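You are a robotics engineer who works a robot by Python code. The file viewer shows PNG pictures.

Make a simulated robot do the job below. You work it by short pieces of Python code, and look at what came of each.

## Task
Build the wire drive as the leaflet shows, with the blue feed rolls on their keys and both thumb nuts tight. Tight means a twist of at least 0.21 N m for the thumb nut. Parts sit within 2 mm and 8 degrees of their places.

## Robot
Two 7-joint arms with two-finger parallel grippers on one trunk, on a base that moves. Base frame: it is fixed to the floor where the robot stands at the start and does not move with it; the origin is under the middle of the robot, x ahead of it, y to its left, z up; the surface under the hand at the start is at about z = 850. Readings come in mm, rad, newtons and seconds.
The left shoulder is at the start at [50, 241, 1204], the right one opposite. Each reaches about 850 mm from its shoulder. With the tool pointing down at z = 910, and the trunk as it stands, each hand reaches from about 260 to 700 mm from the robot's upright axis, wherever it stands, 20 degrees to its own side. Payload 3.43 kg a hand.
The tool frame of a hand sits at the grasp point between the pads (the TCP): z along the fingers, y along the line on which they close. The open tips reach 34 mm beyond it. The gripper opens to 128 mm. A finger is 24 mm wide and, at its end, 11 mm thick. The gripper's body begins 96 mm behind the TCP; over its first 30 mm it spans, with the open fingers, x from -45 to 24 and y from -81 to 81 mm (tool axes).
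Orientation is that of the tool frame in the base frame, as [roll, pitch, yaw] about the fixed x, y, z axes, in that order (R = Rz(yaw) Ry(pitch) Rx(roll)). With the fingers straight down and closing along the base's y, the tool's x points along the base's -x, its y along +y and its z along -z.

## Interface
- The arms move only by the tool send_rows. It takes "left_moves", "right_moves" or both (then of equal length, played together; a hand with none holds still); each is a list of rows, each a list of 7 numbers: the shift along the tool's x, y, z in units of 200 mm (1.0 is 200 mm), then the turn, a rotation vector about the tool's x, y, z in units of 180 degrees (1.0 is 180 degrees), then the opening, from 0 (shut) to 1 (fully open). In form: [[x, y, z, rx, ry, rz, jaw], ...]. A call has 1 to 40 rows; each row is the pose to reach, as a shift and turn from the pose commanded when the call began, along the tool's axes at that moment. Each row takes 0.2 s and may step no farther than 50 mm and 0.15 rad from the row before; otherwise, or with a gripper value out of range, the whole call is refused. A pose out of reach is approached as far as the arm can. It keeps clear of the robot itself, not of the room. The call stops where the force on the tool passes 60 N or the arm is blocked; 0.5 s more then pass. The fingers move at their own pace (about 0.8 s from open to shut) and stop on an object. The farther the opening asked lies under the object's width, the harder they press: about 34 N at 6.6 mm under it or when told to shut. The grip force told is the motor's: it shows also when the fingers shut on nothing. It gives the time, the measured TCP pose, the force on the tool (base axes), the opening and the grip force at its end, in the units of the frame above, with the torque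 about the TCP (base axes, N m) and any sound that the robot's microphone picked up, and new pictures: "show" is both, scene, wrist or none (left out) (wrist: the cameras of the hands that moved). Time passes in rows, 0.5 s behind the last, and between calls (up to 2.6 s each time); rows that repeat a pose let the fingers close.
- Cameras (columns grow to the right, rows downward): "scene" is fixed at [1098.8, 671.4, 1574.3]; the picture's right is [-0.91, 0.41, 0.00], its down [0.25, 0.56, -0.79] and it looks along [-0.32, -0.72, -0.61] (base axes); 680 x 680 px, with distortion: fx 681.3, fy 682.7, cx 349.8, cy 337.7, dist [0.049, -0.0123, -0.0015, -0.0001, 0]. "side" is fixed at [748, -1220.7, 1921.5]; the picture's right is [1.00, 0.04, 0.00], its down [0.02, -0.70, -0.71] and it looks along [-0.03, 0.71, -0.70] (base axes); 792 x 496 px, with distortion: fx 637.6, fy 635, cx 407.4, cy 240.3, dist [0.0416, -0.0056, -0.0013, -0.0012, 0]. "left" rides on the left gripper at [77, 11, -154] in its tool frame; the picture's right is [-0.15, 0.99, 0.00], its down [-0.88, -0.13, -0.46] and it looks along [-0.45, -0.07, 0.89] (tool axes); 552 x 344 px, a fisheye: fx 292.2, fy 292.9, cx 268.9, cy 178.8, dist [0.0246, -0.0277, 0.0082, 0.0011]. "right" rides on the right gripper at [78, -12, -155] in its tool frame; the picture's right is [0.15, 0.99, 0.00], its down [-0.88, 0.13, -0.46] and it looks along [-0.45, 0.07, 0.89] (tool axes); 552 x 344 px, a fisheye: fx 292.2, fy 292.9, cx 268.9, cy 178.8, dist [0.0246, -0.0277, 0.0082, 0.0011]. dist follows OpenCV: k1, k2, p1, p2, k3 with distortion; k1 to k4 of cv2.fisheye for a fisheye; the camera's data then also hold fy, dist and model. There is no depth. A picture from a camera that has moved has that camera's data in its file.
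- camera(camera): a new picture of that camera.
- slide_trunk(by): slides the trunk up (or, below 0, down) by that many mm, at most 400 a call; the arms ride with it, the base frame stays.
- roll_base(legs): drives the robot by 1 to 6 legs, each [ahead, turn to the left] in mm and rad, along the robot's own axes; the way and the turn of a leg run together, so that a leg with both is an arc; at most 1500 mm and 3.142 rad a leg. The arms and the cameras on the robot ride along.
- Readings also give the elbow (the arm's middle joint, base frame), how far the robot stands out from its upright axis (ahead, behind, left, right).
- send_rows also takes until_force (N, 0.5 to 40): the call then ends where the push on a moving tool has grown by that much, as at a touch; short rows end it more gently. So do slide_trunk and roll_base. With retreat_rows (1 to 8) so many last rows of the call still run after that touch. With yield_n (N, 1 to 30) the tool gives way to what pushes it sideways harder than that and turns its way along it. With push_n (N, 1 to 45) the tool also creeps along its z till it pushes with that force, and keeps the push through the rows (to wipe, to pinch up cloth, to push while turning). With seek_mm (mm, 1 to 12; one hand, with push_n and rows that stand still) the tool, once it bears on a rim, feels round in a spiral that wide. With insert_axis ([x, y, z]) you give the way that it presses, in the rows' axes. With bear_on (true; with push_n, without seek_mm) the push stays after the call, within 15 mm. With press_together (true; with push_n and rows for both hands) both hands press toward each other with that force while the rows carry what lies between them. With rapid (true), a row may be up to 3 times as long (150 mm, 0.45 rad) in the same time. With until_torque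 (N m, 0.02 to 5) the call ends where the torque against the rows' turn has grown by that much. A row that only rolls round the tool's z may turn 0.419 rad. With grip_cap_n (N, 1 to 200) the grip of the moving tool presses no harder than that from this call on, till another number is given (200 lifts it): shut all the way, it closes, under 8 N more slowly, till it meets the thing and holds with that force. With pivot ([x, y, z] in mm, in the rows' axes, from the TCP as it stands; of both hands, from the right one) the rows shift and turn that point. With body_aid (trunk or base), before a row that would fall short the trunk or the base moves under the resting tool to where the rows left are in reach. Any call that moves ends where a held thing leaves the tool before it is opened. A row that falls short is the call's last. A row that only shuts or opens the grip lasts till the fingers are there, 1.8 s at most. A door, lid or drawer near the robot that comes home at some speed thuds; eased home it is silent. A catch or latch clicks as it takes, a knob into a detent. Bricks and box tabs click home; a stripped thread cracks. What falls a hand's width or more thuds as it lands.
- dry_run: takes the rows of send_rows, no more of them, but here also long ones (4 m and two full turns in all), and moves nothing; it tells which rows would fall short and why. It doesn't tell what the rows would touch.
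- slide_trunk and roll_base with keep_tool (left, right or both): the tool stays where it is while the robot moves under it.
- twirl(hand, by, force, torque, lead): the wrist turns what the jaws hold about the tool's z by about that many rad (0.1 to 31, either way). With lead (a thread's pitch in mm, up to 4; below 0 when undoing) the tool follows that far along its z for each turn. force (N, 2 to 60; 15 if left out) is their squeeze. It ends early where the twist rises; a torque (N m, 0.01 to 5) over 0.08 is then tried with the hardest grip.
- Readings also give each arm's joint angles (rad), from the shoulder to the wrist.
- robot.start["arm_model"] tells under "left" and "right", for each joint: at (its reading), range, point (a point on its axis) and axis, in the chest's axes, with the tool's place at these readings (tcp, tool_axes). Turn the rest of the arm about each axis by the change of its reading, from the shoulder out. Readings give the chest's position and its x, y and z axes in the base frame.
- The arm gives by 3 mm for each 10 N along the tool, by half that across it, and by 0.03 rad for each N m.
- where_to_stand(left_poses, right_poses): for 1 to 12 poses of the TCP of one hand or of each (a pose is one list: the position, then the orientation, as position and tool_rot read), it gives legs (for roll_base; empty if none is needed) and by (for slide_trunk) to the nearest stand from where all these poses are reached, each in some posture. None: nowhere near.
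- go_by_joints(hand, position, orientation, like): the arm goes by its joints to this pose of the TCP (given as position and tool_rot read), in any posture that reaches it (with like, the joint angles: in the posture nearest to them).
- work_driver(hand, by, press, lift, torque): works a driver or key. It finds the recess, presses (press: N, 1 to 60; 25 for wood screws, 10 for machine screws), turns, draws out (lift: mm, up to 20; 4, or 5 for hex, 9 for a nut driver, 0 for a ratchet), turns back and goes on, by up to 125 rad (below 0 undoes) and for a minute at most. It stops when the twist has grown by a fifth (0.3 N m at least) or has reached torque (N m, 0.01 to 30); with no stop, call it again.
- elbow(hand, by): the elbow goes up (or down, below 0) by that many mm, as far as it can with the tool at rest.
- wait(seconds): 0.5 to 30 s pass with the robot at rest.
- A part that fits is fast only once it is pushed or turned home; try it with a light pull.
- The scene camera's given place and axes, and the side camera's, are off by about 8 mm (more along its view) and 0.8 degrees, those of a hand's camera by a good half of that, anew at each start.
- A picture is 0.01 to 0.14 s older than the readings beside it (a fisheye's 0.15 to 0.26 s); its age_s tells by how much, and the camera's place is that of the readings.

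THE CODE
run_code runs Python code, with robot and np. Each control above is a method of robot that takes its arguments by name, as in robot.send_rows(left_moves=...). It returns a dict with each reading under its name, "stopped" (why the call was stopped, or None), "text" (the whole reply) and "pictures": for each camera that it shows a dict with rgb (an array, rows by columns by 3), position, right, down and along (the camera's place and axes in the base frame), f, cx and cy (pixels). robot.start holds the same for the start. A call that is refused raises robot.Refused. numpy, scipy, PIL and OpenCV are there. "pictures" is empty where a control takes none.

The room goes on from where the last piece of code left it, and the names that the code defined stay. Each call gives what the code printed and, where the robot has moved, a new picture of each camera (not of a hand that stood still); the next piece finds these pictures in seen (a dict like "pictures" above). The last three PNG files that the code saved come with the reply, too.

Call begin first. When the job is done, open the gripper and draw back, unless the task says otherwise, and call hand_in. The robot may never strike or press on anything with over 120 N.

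Request:
begin()

```text
The code runs in /workdir/runs/start0.
time: 0.0
left_position: [438.9, 37.7, 1177.4]
left_tool_rot: [-3.14, -0.001, -3.139]
left_ft_force: [0.2, 0.1, 0.0]
left_moment: [-0.02, 0.0, -0.01]
left_opening: 127.8
left_gripper_force: 0.0
left_joint angles: [1.983, 0.264, -1.452, 1.429, 1.944, -1.836, 1.241]
left_elbow: [328.9, 302.8, 1326.6]
right_position: [325.1, -294.5, 1223.1]
right_tool_rot: [-3.141, 0.002, -3.141]
right_ft_force: [-1.3, -1.2, -0.3]
right_moment: [-0.04, -0.02, 0.04]
right_opening: 127.9
right_gripper_force: 0.1
right_joint angles: [-0.017, 2.358, 0.49, 1.934, -0.684, 1.616, -2.545]
right_elbow: [72.1, -454.7, 1429.0]
trunk travel left (down, up): [-375.0, 26.0]
robot x, y, heading: [0.5, 1.8, 0.005]
stands out: [484.0, 280.0, 365.0, 528.0]
chest position: [0.1, -0.3, 1203.4]
chest axes: [[1.0, 0.0, 0.0], [0.0, 1.0, 0.0], [0.0, 0.0, 1.0]]
at 0 s; pictures: scene, right, left, side
```

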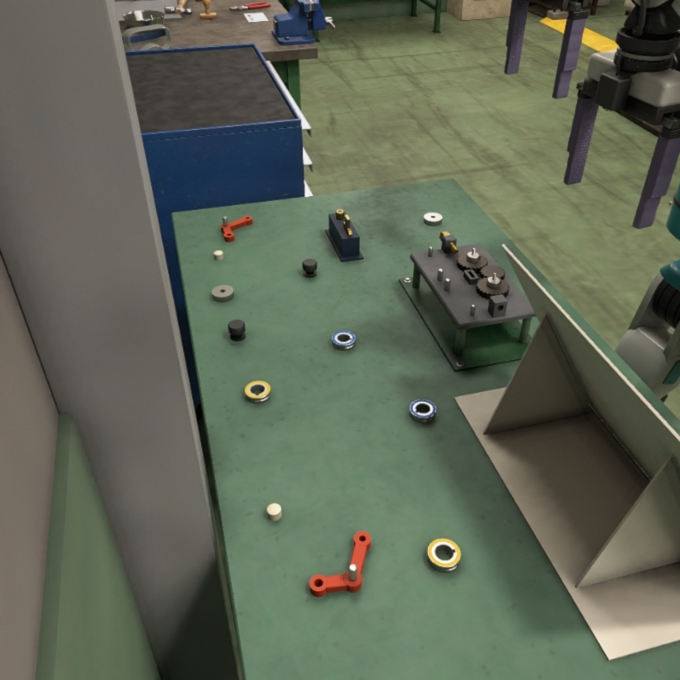

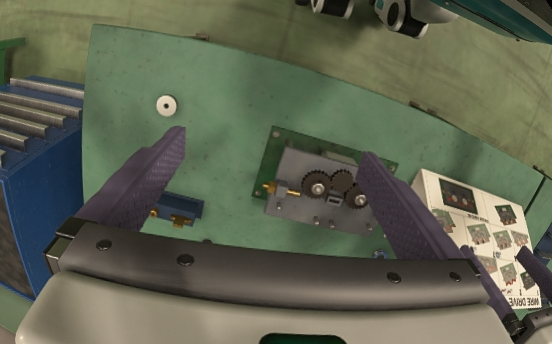

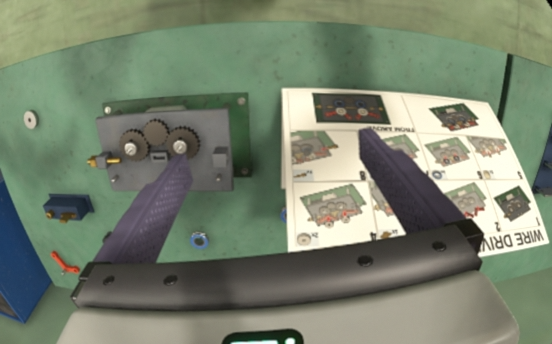

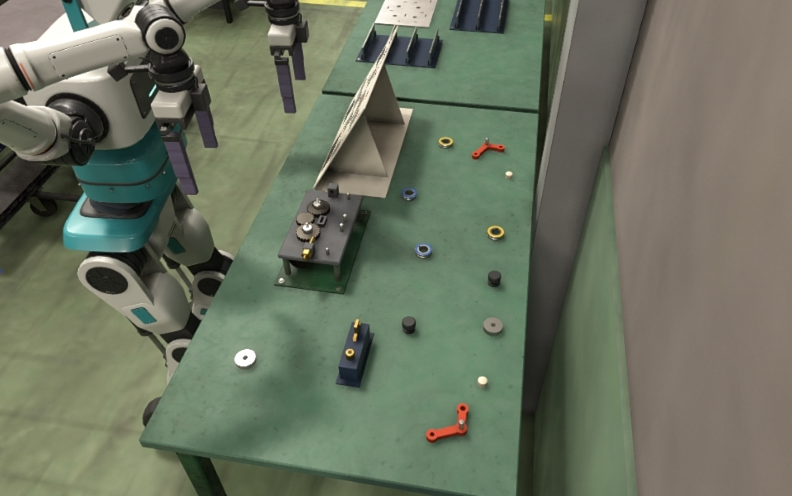

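```python
import cv2, json
from PIL import Image
s=robot.start
for k,v in s.items():
    if k not in('pictures','text'): print(k, v)
for k,v in s['pictures'].items():
    print(k,{a:(b if a!='rgb' else b.shape) for a,b in v.items()})
print([m for m in dir(robot) if not m.startswith('_')])
Image.fromarray(s['pictures']['left']['rgb']).rotate(180).resize((1656,1032),Image.LANCZOS).save('a.png')
```

```text
stopped None
time 0.0
left_position [438.9, 37.7, 1177.4]
left_tool_rot [-3.14, -0.001, -3.139]
left_ft_force [0.2, 0.1, 0.0]
left_moment [-0.02, 0.0, -0.01]
left_opening 127.8
left_gripper_force 0.0
left_joint angles [1.983, 0.264, -1.452, 1.429, 1.944, -1.836, 1.241]
left_elbow [328.9, 302.8, 1326.6]
right_position [325.1, -294.5, 1223.1]
right_tool_rot [-3.141, 0.002, -3.141]
right_ft_force [-1.3, -1.2, -0.3]
right_moment [-0.04, -0.02, 0.04]
right_opening 127.9
right_gripper_force 0.1
right_joint angles [-0.017, 2.358, 0.49, 1.934, -0.684, 1.616, -2.545]
right_elbow [72.1, -454.7, 1429.0]
trunk travel left (down, up) [-375.0, 26.0]
robot x, y, heading [0.5, 1.8, 0.005]
stands out [484.0, 280.0, 365.0, 528.0]
chest position [0.1, -0.3, 1203.4]
chest axes [[1.0, 0.0, 0.0], [0.0, 1.0, 0.0], [0.0, 0.0, 1.0]]
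arm_model {'left': {'at': [1.98234, 0.26442, -1.45281, 1.42925, 1.94482, -1.83678, 1.24163], 'range': [[-1.15192, 2.96706], [-0.40143, 2.56563], [-2.56563, 2.56563], [0.03491, 2.51327], [-2.86234, 2.86234], [-2.00713, 2.00713], [-3.00197, 3.00197]], 'point': [[50.0, 176.7, 0.0], [50.0, 241.1, 0.0], [132.3, 265.4, 35.9], [328.1, 303.0, 123.9], [375.2, 223.3, 156.3], [439.1, 37.2, 210.2], [439.2, 37.2, 155.2]], 'axis': [[0.0, -1.0, 0.0], [-0.4, 0.0, 0.9165], [-0.8847, -0.2613, -0.3861], [0.4254, -0.1136, -0.8979], [-0.3137, 0.9121, -0.264], [-0.9457, -0.3252, 0.0], [-0.0003, 0.001, 1.0]], 'slides': [False, False, False, False, False, False, False], 'tcp': [439.2, 37.0, -25.8], 'tool_axes': [[-1.0, -0.002, -0.0003], [-0.002, 1.0, -0.001], [0.0003, -0.001, -1.0]]}, 'right': {'at': [-0.01815, 2.35742, 0.49009, 1.93313, -0.68452, 1.61548, -2.54469], 'range': [[-1.15192, 2.96706], [-0.40143, 2.56563], [-2.56563, 2.56563], [0.03491, 2.51327], [-2.86234, 2.86234], [-2.00713, 2.00713], [-3.00197, 3.00197]], 'point': [[50.0, -176.8, 0.0], [50.0, -241.2, 0.0], [51.2, -306.8, 65.8], [71.7, -453.4, 225.8], [157.6, -410.3, 245.6], [326.1, -295.7, 254.7], [326.1, -295.7, 199.7]], 'axis': [[0.0, -1.0, 0.0], [-0.9998, 0.0, 0.0182], [0.0129, -0.7062, 0.7079], [-0.4593, 0.6247, 0.6315], [0.8259, 0.562, 0.0449], [-0.5625, 0.8268, -0.0002], [0.0003, 0.0, -1.0]], 'slides': [False, False, False, False, False, False, False], 'tcp': [326.1, -295.7, 18.7], 'tool_axes': [[-1.0, -0.0005, -0.0003], [-0.0005, 1.0, 0.0], [0.0003, 0.0, -1.0]]}}
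scene {'position': array([1098.8,  671.4, 1574.3]), 'right': array([-0.914 ,  0.4058,  0.    ]), 'down': array([ 0.2482,  0.5591, -0.791 ]), 'along': array([-0.321 , -0.723 , -0.6118]), 'f': 681.3, 'cx': 349.8, 'cy': 337.7, 'fy': 682.7, 'dist': array([ 0.049 , -0.0123, -0.0015, -0.0001,  0.    ]), 'model': 'radial', 'age_s': 0.024, 'rgb': (680, 680, 3)}
right {'position': array([ 247.6, -307.6, 1378.1]), 'right': array([-0.1458,  0.9894, -0.0012]), 'down': array([0.8804, 0.1303, 0.4559]), 'along': array([ 0.4511,  0.0654, -0.89  ]), 'f': 292.2, 'cx': 268.9, 'cy': 178.8, 'fy': 292.9, 'dist': array([ 0.0246, -0.0277,  0.0082,  0.0011]), 'model': 'fisheye', 'age_s': 0.232, 'rgb': (344, 552, 3)}
left {'position': array([ 362.3,   48.4, 1332.2]), 'right': array([ 1.427e-01,  9.898e-01, -5.000e-04]), 'down': array([ 0.8801, -0.1266,  0.4574]), 'along': array([ 0.4527, -0.0657, -0.8892]), 'f': 292.2, 'cx': 268.9, 'cy': 178.8, 'fy': 292.9, 'dist': array([ 0.0246, -0.0277,  0.0082,  0.0011]), 'model': 'fisheye', 'age_s': 0.176, 'rgb': (344, 552, 3)}
side {'position': array([  748. , -1220.7,  1921.5]), 'right': array([0.9994, 0.0352, 0.    ]), 'down': array([ 0.0246, -0.6994, -0.7143]), 'along': array([-0.0251,  0.7138, -0.6999]), 'f': 637.6, 'cx': 407.4, 'cy': 240.3, 'fy': 635.0, 'dist': array([ 0.0416, -0.0056, -0.0013, -0.0012,  0.    ]), 'model': 'radial', 'age_s': 0.029, 'rgb': (496, 792, 3)}
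['Refused', 'start']
at 0 s; pictures: a.png
```

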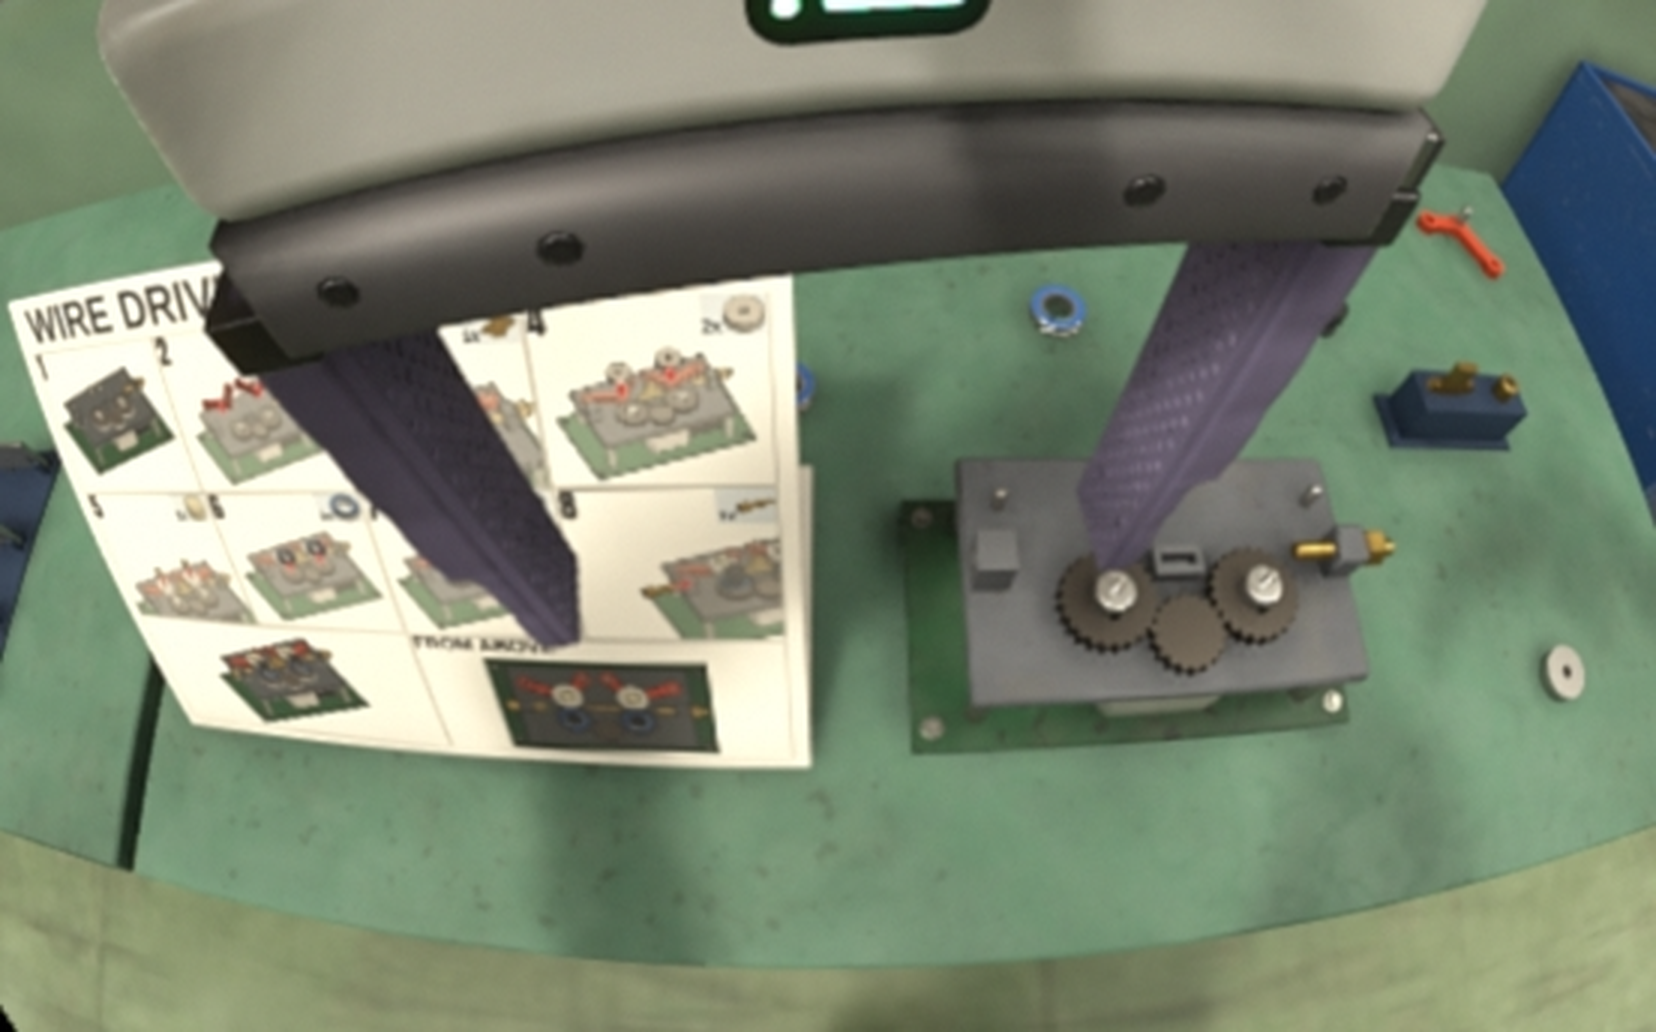

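```python
from scipy.spatial.transform import Rotation as Rot
from scipy.optimize import least_squares
np.set_printoptions(precision=3,suppress=True,linewidth=160)
ST=dict(robot.start)
def upd(r):
    global ST
    for k,v in r.items():
        if k!='pictures': ST[k]=v
    return r
def pose(h):
    return np.array(ST[h+'_position'],float), Rot.from_euler('xyz',ST[h+'_tool_rot']).as_matrix()
def camR(c): return np.array([c['right'],c['down'],c['along']],float)
def proj(c,P):
    P=np.atleast_2d(np.array(P,float)); X=(P-c['position'])@camR(c).T
    d=c['dist']
    if c['model']=='fisheye':
        r=np.hypot(X[:,0],X[:,1]); th=np.arctan2(r,X[:,2])
        td=th*(1+d[0]*th**2+d[1]*th**4+d[2]*th**6+d[3]*th**8)
        x=X[:,0]/np.maximum(r,1e-9)*td; y=X[:,1]/np.maximum(r,1e-9)*td
    else:
        a=X[:,0]/X[:,2]; b=X[:,1]/X[:,2]; r2=a*a+b*b
        k=1+d[0]*r2+d[1]*r2**2+d[4]*r2**3
        x=a*k+2*d[2]*a*b+d[3]*(r2+2*a*a); y=b*k+d[2]*(r2+2*b*b)+2*d[3]*a*b
    return np.c_[c['f']*x+c['cx'],c['fy']*y+c['cy']]
def ray(c,uv):
    K=np.array([[c['f'],0,c['cx']],[0,c['fy'],c['cy']],[0,0,1.]])
    p=np.array(uv,float).reshape(-1,1,2)
    if c['model']=='fisheye': n=cv2.fisheye.undistortPoints(p,K,np.array(c['dist'],float))
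    else: n=cv2.undistortPoints(p,K,np.array(c['dist'],float))
    n=n.reshape(-1,2); d=np.c_[n,np.ones(len(n))]@camR(c)
    d/=np.linalg.norm(d,axis=1)[:,None]
    return d[0] if np.ndim(uv)==1 else d
def onz(c,uv,z):
    d=ray(c,uv); o=np.array(c['position'])
    if d.ndim==1: return o+d*(z-o[2])/d[2]
    return o+d*((z-o[2])/d[:,2])[:,None]
def tri(obs):
    A=np.zeros((3,3));b=np.zeros(3)
    for c,uv in obs:
        d=ray(c,uv);M=np.eye(3)-np.outer(d,d);A+=M;b+=M@c['position']
    P=np.linalg.solve(A,b)
    return P,[float(np.round(np.linalg.norm(proj(c,P)[0]-uv),1)) for c,uv in obs]
P0=robot.start['pictures']
sc,sd,lf,rt=P0['scene'],P0['side'],P0['left'],P0['right']
items={'blueA':((343,339),(423,249)),'blueB':((423,409),(409,193)),'yelA':((257,389),(495,231)),'yelB':((444,552),(445,141)),
'nutA':((310,263),(409,322)),'nutB':((236,325),(494,276)),'rollGrey':((222,291),(493,325)),'rollWhite':((433,217),(245,357)),
'keyA':((218,254),(482,380)),'keyB':((274,509),(509,173)),'armApin':((225,218),(462,421)),'armBpin':((352,568),(487,139)),
'shaftR':((474,251),(308,226)),'shaftL':((494,279),(318,201)),'leaftop':((503,245),(393,26)),'holder':((340,212),(350,352))}
for k,(a,b) in items.items(): print(k,*tri([(sc,a),(sd,b)]))
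def crop(c,box,s,name):
    im=Image.fromarray(c['rgb']).crop(box); im=im.resize((int(im.width*s),int(im.height*s)),Image.BICUBIC); im.save(name)
crop(sc,(180,180,560,440),4,'a.png'); crop(sd,(220,110,550,460),3.5,'b.png')
```

```text
blueA [ 743.231 -168.596  864.527] [2.7, 1.9]
blueB [702.64   35.89  863.484] [3.9, 2.2]
yelA [ 915.159 -104.984  866.997] [2.6, 1.6]
yelB [798.011 264.225 864.332] [3.4, 1.4]
nutA [ 715.963 -396.826  879.183] [3.5, 3.2]
nutB [ 901.47  -262.533  878.612] [2.7, 2.0]
rollGrey [ 892.103 -390.597  867.123] [2.7, 2.3]
rollWhite [ 393.142 -483.826  865.539] [3.1, 3.3]
keyA [ 862.922 -524.757  866.127] [2.4, 2.5]
keyB [965.61  121.464 866.205] [3.6, 1.7]
armApin [ 818.897 -625.906  887.852] [3.1, 3.6]
armBpin [913.449 250.441 883.068] [3.6, 1.4]
shaftR [ 484.449 -193.319  957.19 ] [4.9, 3.8]
shaftL [ 496.879 -106.967  954.576] [3.7, 2.5]
leaftop [ 683.776  174.251 1228.712] [22.9, 10.1]
holder [ 606.925 -501.371  915.282] [3.2, 3.3]
at 0 s; pictures: a.png, b.png
```

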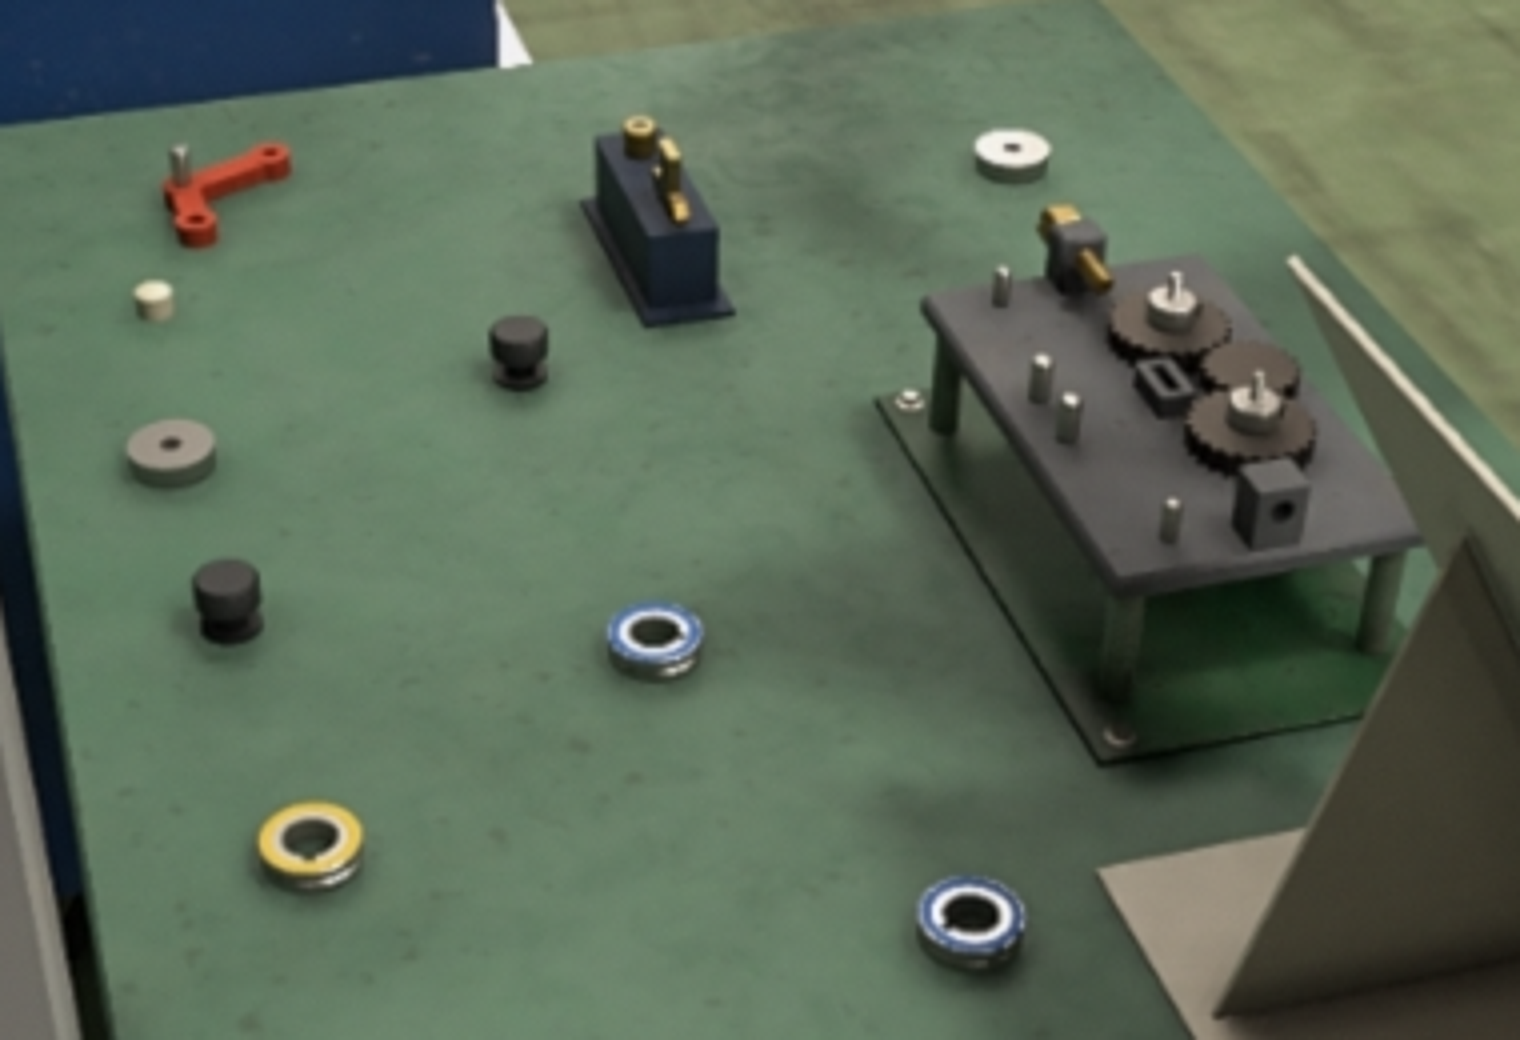

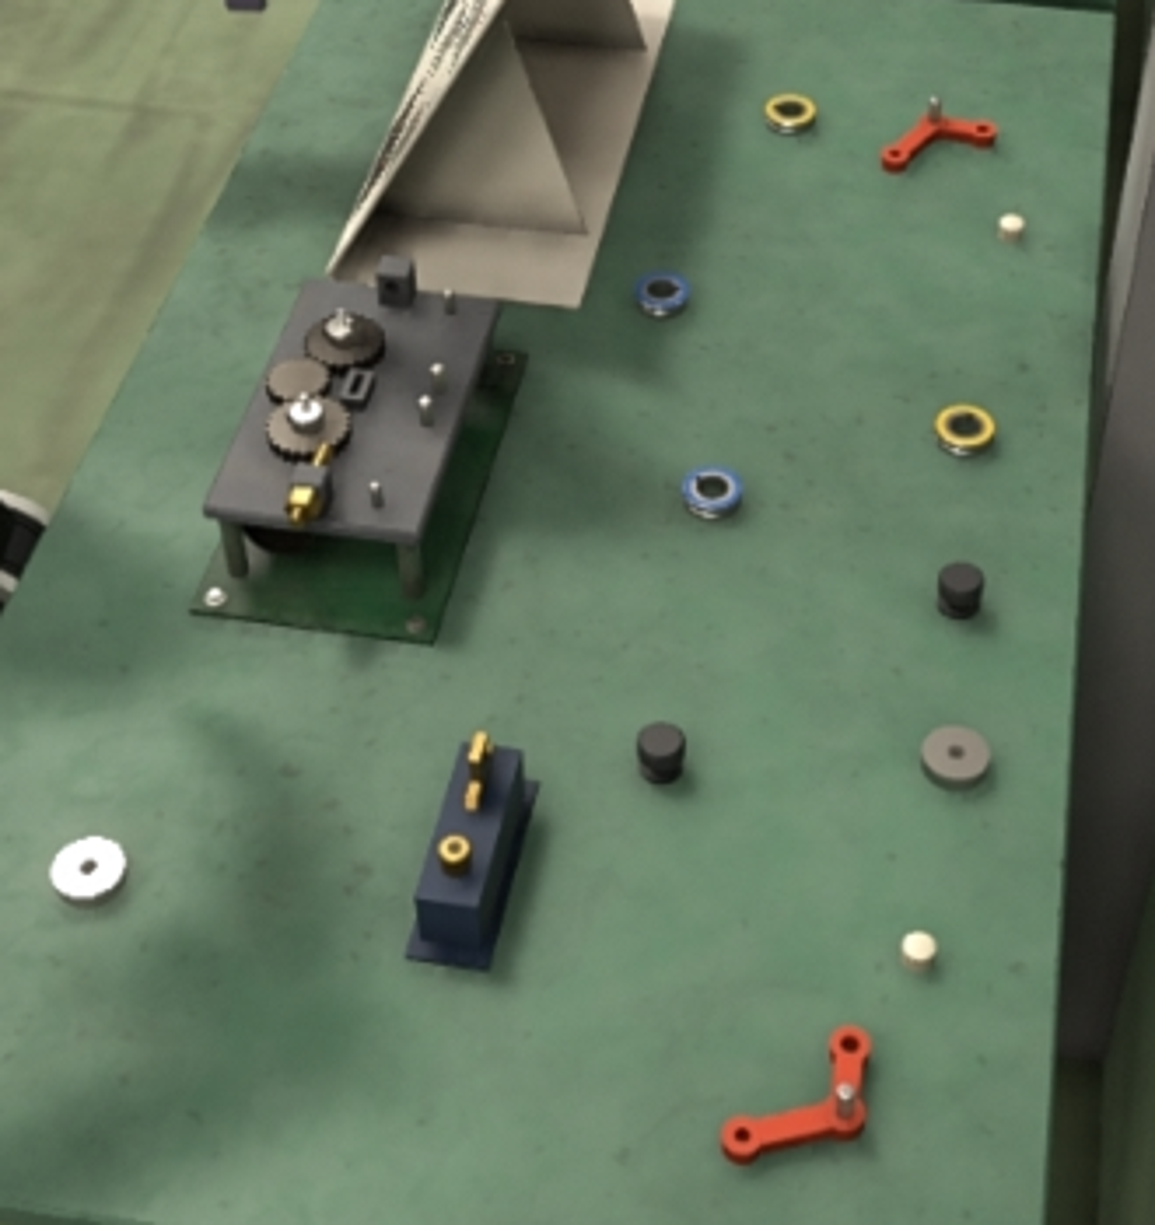

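```python
print('TR',tri([(sc,(503,245)),(lf,(286.7,251))]))
print('BR',tri([(sd,(314,188)),(lf,(281,87)),(rt,(421,169))]))
print('TL',tri([(sd,(396,26)),(lf,(548,242))]))
print('BL',onz(lf,(486.7,102),852))
for p in [(455,397),(611,659)]: print(onz(sc,p,852))
for p in [(173,213),(455,180),(245,678)]: print('table',onz(sc,p,850))
for p in [(141,441),(520,480),(538,113),(322,92)]: print('table',onz(sd,p,850))
```

```text
TR (array([ 576.556,   28.082, 1102.608]), [9.6, 12.0])
BR (array([449.119,  60.527, 844.214]), [3.6, 3.7, 1.7])
TL (array([ 657.283,  459.908, 1102.451]), [1.1, 1.4])
BL [498.536 467.597 852.   ]
[631.303  21.891 852.   ]
[692.224 442.741 852.   ]
table [ 897.473 -766.106  850.   ]
table [ 225.207 -657.951  850.   ]
table [1055.855  303.688  850.   ]
table [ 248.922 -663.337  850.   ]
table [ 924.914 -714.616  850.   ]
table [1082.763  434.16   850.   ]
table [418.644 529.194 850.   ]
at 0 s; pictures: none, as the robot has not moved
```

```python
JAW={'left':1.0,'right':1.0}
LOG=[]
def Rz(a): return Rot.from_euler('z',a,degrees=True).as_matrix()
def Ry(a): return Rot.from_euler('y',a,degrees=True).as_matrix()
def Rx(a): return Rot.from_euler('x',a,degrees=True).as_matrix()
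RD=np.diag([-1.,1,-1])
def down(yaw=0,tilt=0): # yaw about z; tilt: fingers lean forward (+x before yaw)
    return Rz(yaw)@Ry(-tilt)@RD
def mkrows(h,wps,jaw=None,step=30,astep=0.12,hold=0):
    p0,R0=pose(h); rows=[]; pp,Rp=p0,R0
    j=JAW[h] if jaw is None else jaw
    for p,R in wps:
        p=pp if p is None else np.array(p,float); R=Rp if R is None else R
        rv=Rot.from_matrix(Rp.T@R).as_rotvec()
        n=max(1,int(np.ceil(max(np.linalg.norm(p-pp)/step,np.linalg.norm(rv)/astep)-1e-6)))
        for i in range(1,n+1):
            pi=pp+(p-pp)*i/n; Ri=Rp@Rot.from_rotvec(rv*i/n).as_matrix()
            rows.append([*map(float,R0.T@(pi-p0)/200),*map(float,Rot.from_matrix(R0.T@Ri).as_rotvec()/np.pi),float(j)])
        pp,Rp=p,R
    rows+= [rows[-1]]*hold
    return rows
def brief(h,r=None):
    r=r or ST
    p,R=pose(h)
    print(h,'p',p,'z',R[:,2],'yaw %.1f'%np.degrees(np.arctan2(-R[0,1],R[1,1])),'F',ST[h+'_ft_force'],'M',ST[h+'_moment'],'open',ST[h+'_opening'],'gf',ST[h+'_gripper_force'],'stop:',r.get('stopped'))
def send(h,rows,quiet=False,**kw):
    r=upd(robot.send_rows(**{h+'_moves':rows},**kw)); JAW[h]=rows[-1][6]; LOG.append(r['text'])
    extra={k:v for k,v in r.items() if k not in robot.start and k!='pictures'}
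    if not quiet or r['stopped']: brief(h,r)
    if extra: print('  extra',extra)
    return r
def path(h,wps,jaw=None,step=30,astep=0.12,hold=0,quiet=False,**kw):
    rows=mkrows(h,wps,jaw,step,astep,hold)
    assert len(rows)<=40,len(rows)
    return send(h,rows,quiet,**kw)
def move(h,p=None,R=None,**kw): return path(h,[(p,R)],**kw)
def dry(h,wps,step=45,astep=0.14):
    rows=mkrows(h,wps,None,step,astep)
    if len(rows)>40: rows=mkrows(h,wps,None,150,0.4)
    r=robot.dry_run(**{h+'_moves':rows}); print(len(rows),'rows:',r['text']); return r
def cam(n):
    r=robot.camera(camera=n); return r['pictures'][n]
CAMT={'left':np.array([77,11,-154.]),'right':np.array([78,-12,-155.])}
nrm=np.array([-0.86,0.12,0.5]); nrm/=np.linalg.norm(nrm)
Rv=down(-8,35)
ctr=np.array([550,255,975.])
cp=ctr+nrm*265
tp=cp-Rv@CAMT['left']; print(cp,tp)
dry('left',[((400,200,1170),None),(tp,Rv)])
```

```text
[ 322.554  286.737 1107.236] [ 470.956  254.772 1025.252]
9 rows: every row is in reach
at 0 s; pictures: scene, side
```

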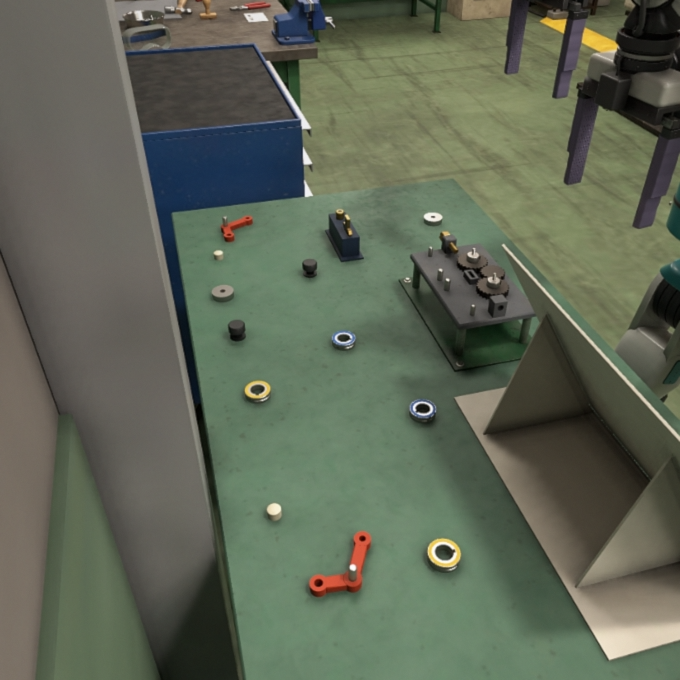

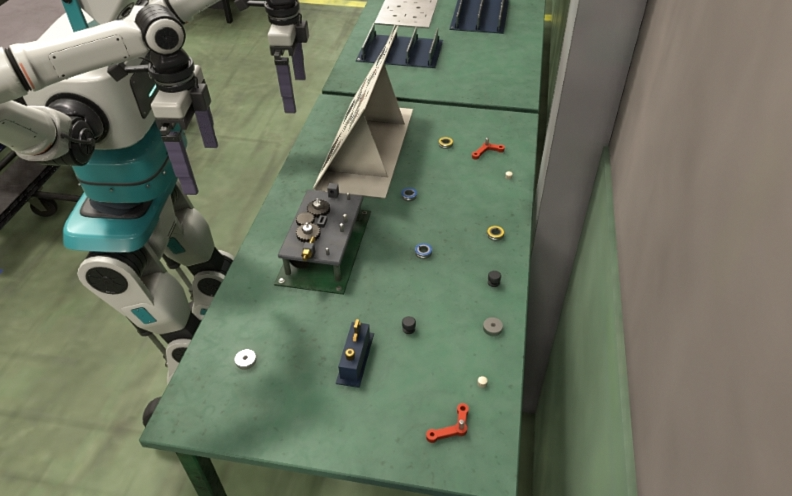

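```python
upv=np.array([0.5,-0.07,0.86])
tp1=tp+upv*60+nrm*10
r=path('left',[((420,200,1170),None),(tp1,Rv)],step=25,hold=2)
L1=cam('left')
def show(c,name='a.png',s=3,rot=True,box=None):
    im=Image.fromarray(c['rgb'] if isinstance(c,dict) else c)
    if box: im=im.crop(box)
    if rot: im=im.rotate(180)
    im.resize((int(im.width*s),int(im.height*s)),Image.BICUBIC).save(name)
show(L1)
```

```text
left p [ 492.2  251.4 1083.3] z [ 0.568 -0.077 -0.819] yaw -8.0 F [-0.2, 0.7, 0.5] M [0.0, -0.01, 0.0] open 127.8 gf 0.1 stop: None
  extra {'left_mean force': [0.47, -0.13, -0.11], 'right_mean force': [-0.16, -0.15, 0.07], "left joints allow a turn about the tool's z of": [3.84, -2.094]}
at 3 s; pictures: scene, left, side, a.png
```

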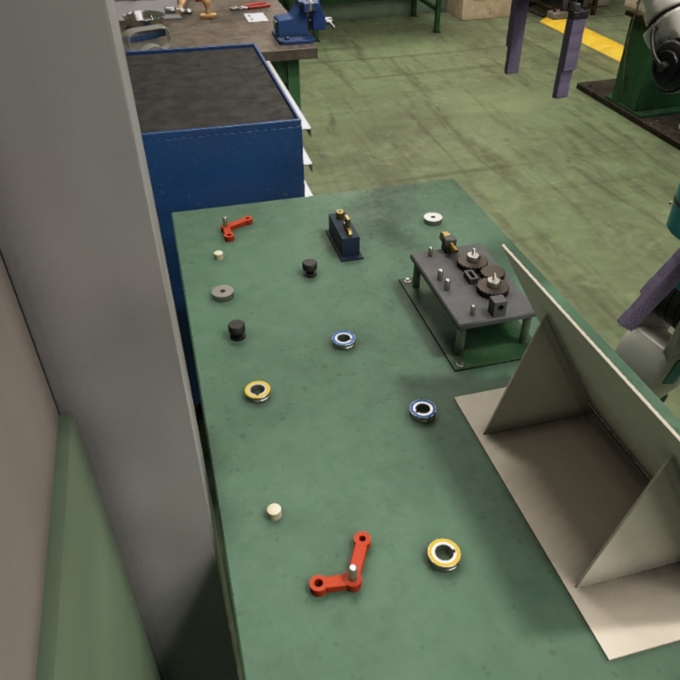

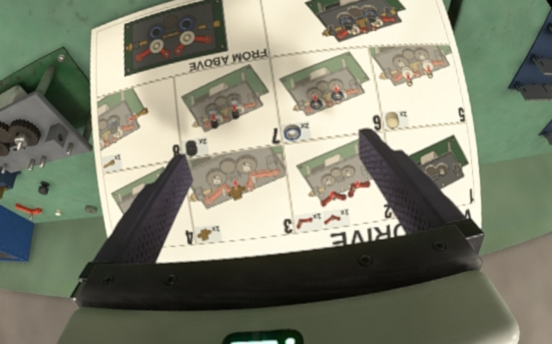

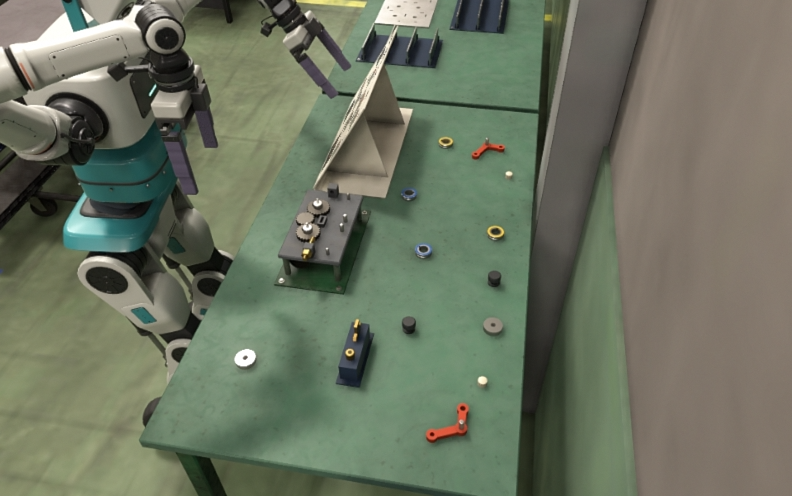

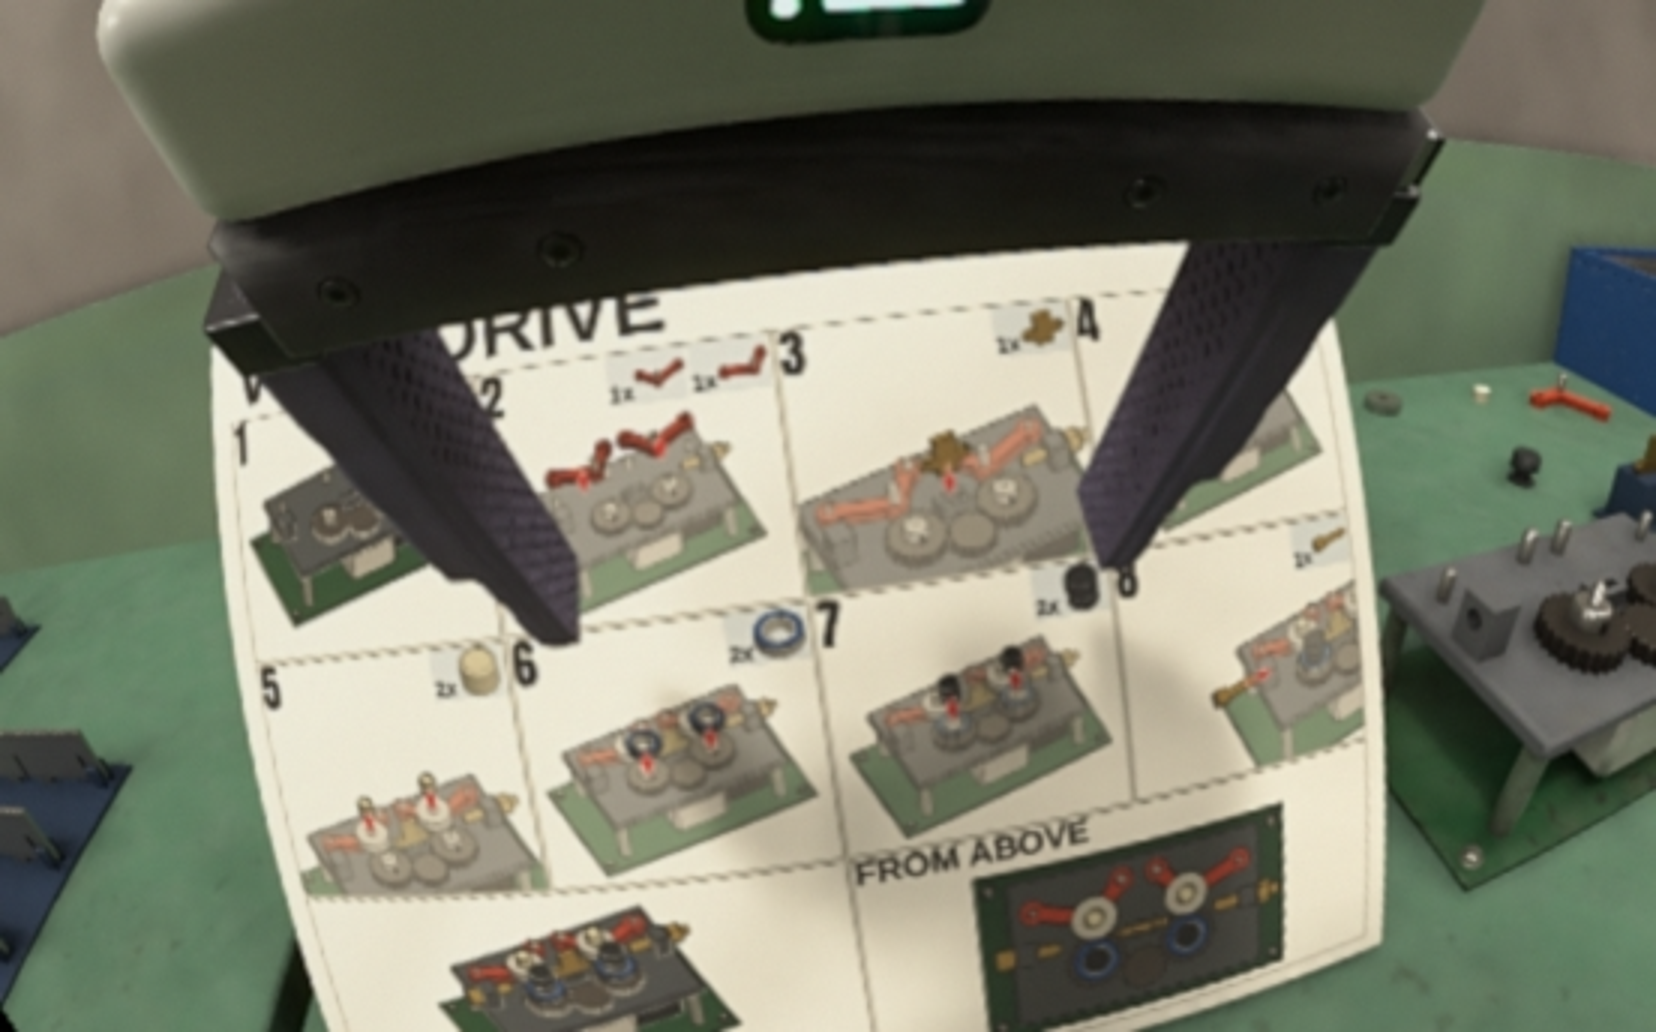

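```python
def unrot(x,y,s=3): return ((551.5-(x+0.5)/s+0.0),(343.5-(y+0.5)/s))
pts=[((1381,940),(810,768)),((1283,803),(712,661)),((1283,960),(719,750)),((975,881),(485,658)),((270,688),(97,508)),((525,665),(216,506)),((1127,582),(569,504)),((1088,320),(535,322)),((240,445),(42,366)),((492,400),(163,352)),((778,632),(343,506))]
Q=[]
for a,b in pts:
    P,e=tri([(L1,unrot(*a)),(lf,unrot(*b))]); print(P,e); Q.append(P)
Q=np.array(Q); m=Q.mean(0); u,s_,vt=np.linalg.svd(Q-m); n=vt[2]*np.sign(vt[2][2]); print(m,n,(Q-m)@n)
p,R=pose('left'); print('tip clearance',[(p+R@np.array([x,y,34])-m)@n for x in(-12,12) for y in(-75,75)])
```

```text
[447.533  58.016 855.024] [3.4, 2.8]
[494.98   98.302 916.928] [3.0, 2.4]
[460.601 105.233 861.595] [2.2, 1.7]
[507.816 216.909 920.749] [3.2, 2.1]
[ 579.29   436.424 1006.261] [1.6, 0.9]
[ 569.39   342.205 1003.548] [1.8, 1.1]
[547.567 147.261 997.814] [2.6, 2.0]
[ 589.21   141.906 1074.037] [3.3, 2.8]
[ 626.469  435.625 1076.806] [0.5, 0.3]
[ 613.098  337.204 1075.609] [1.3, 0.8]
[ 559.85   261.88  1002.266] [2.7, 1.7]
[545.073 234.633 980.967] [-0.853  0.09   0.514] [ 2.563 -2.455 -0.961 -0.78   1.956  0.538 -1.316  1.878 -2.082 -0.138  0.797]
tip clearance [np.float64(65.40827349808684), np.float64(61.19045969362755), np.float64(75.17687957361777), np.float64(70.95906576915847)]
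at 3 s; pictures: none, as the robot has not moved
```

```python
LN=n.copy(); LM=m.copy()
e1=np.cross([0,0,1],LN); e1/=np.linalg.norm(e1); e2=np.cross(LN,e1); print(e1,e2)
Rv=down(-6,35)
def rect(c,u0,u1,v0,v1,s):
    U,V=np.meshgrid(np.arange(u0,u1,1/s),np.arange(v1,v0,-1/s))
    P=LM+U.reshape(-1,1)*e1+V.reshape(-1,1)*e2
    uv=proj(c,P).astype(np.float32).reshape(*U.shape,2)
    return cv2.remap(c['rgb'],uv[...,0],uv[...,1],cv2.INTER_CUBIC)
def vpose(u,v,d=238): return LM+e1*u+e2*v+LN*d-Rv@CAMT['left']
LV={}
grid=[(-60,125),(50,125),(150,125),(150,35),(50,35),(-60,35),(-150,35),(-100,-35),(90,-35)]
for g in grid:
    t=vpose(*g); tips=[(t+Rv@np.array([x,y,34])) for x in(-12,12) for y in(-75,75)]
    print(g,t,min((q-LM)@LN for q in tips),min(q[2] for q in tips))
dry('left',[(vpose(*g),Rv) for g in grid])
```

```text
[-0.105 -0.994  0.   ] [ 0.511 -0.054  0.858]
(-60, 125) [ 561.708  282.191 1128.573] 30.030488569677043 1093.8388075538892
(50, 125) [ 550.182  172.796 1128.573] 30.030488569677072 1093.8388075538892
(150, 125) [ 539.704   73.347 1128.573] 30.030488569677143 1093.8388075538892
(150, 35) [ 493.68    78.196 1051.383] 30.03048856967725 1016.6489943029333
(50, 35) [ 504.158  177.645 1051.383] 30.030488569677182 1016.6489943029333
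(-60, 35) [ 515.684  287.04  1051.383] 30.030488569677154 1016.6489943029333
(-150, 35) [ 525.114  376.544 1051.383] 30.030488569677143 1016.6489943029333
(-100, -35) [484.079 330.591 991.347] 30.0304885696773 956.612472885523
(90, -35) [464.17  141.637 991.347] 30.030488569677278 956.612472885523
25 rows: every row is in reach
at 3 s; pictures: scene, side
```

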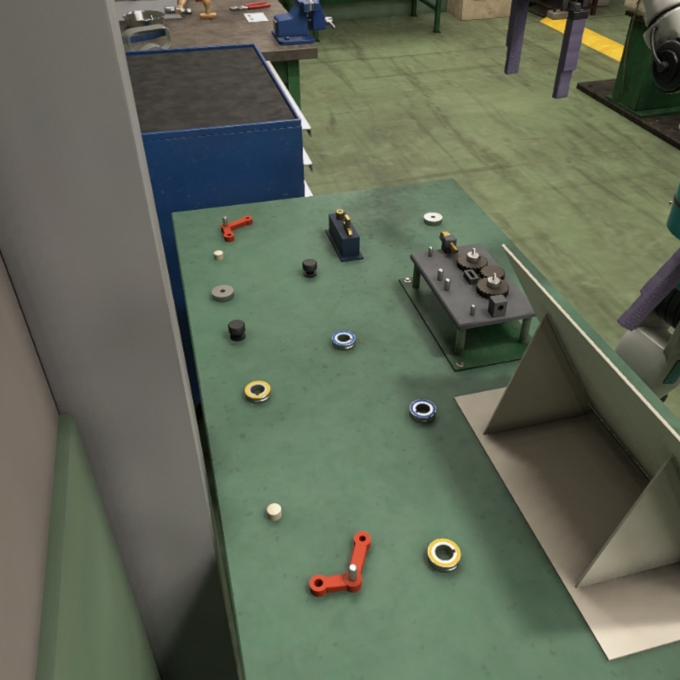

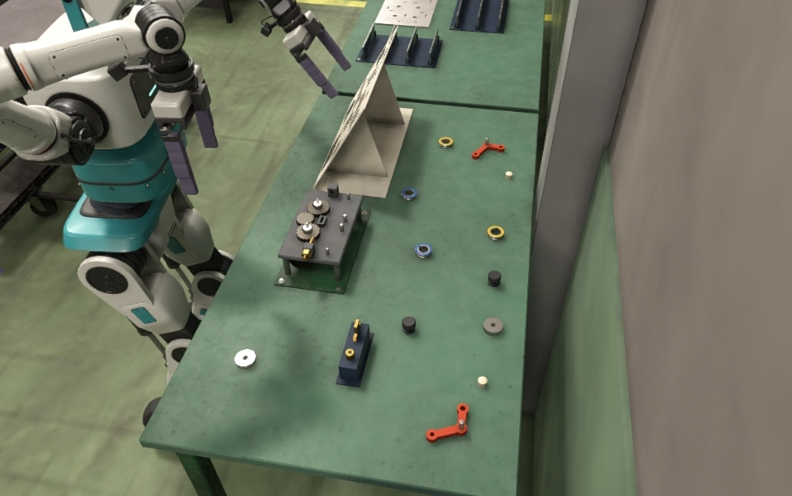

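```python
def camavg(n,k=3):
    cs=[cam(n) for _ in range(k)]
    c=dict(cs[-1]); c['rgb']=np.clip(np.mean([x['rgb'].astype(float) for x in cs],0)+0.5,0,255).astype(np.uint8); return c
_send=send
def send(h,rows,quiet=False,**kw):
    r=upd(robot.send_rows(**{h+'_moves':rows},**kw)); JAW[h]=rows[-1][6]; LOG.append(r['text'])
    extra={k:v for k,v in r.items() if k not in robot.start and k!='pictures' and 'mean force' not in k and 'joints allow' not in k}
    if not quiet or r['stopped']: brief(h,r)
    if extra: print('  extra',extra)
    return r
for g in grid:
    r=move('left',vpose(*g),Rv,step=20,hold=2,quiet=True)
    if r['stopped']: break
    LV[g]=camavg('left')
move('left',vpose(90,20,300),Rv,step=20)
a=np.hstack([rect(LV[(-60,125)],-220,0,15,150,4),rect(LV[(50,125)],-20,100,15,150,4),rect(LV[(150,125)],80,200,15,150,4)])
Image.fromarray(a).save('a.png')
a=np.hstack([rect(LV[(-150,35)],-220,-100,-80,40,4),rect(LV[(-60,35)],-120,0,-80,40,4),rect(LV[(50,35)],-20,100,-80,40,4),rect(LV[(150,35)],80,200,-80,40,4)])
Image.fromarray(a).save('b.png')
a=np.hstack([rect(LV[(-100,-35)],-200,-20,-160,-50,5),rect(LV[(90,-35)],-20,180,-160,-50,5)])
Image.fromarray(a).save('c.png')
```

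```text
left p [ 439.3  144.7 1069.8] z [ 0.566 -0.062 -0.822] yaw -6.1 F [-0.7, 0.0, -0.1] M [-0.02, -0.02, -0.02] open 127.8 gf 0.1 stop: None
at 21 s; pictures: scene, left, side, a.png, b.png, c.png
```

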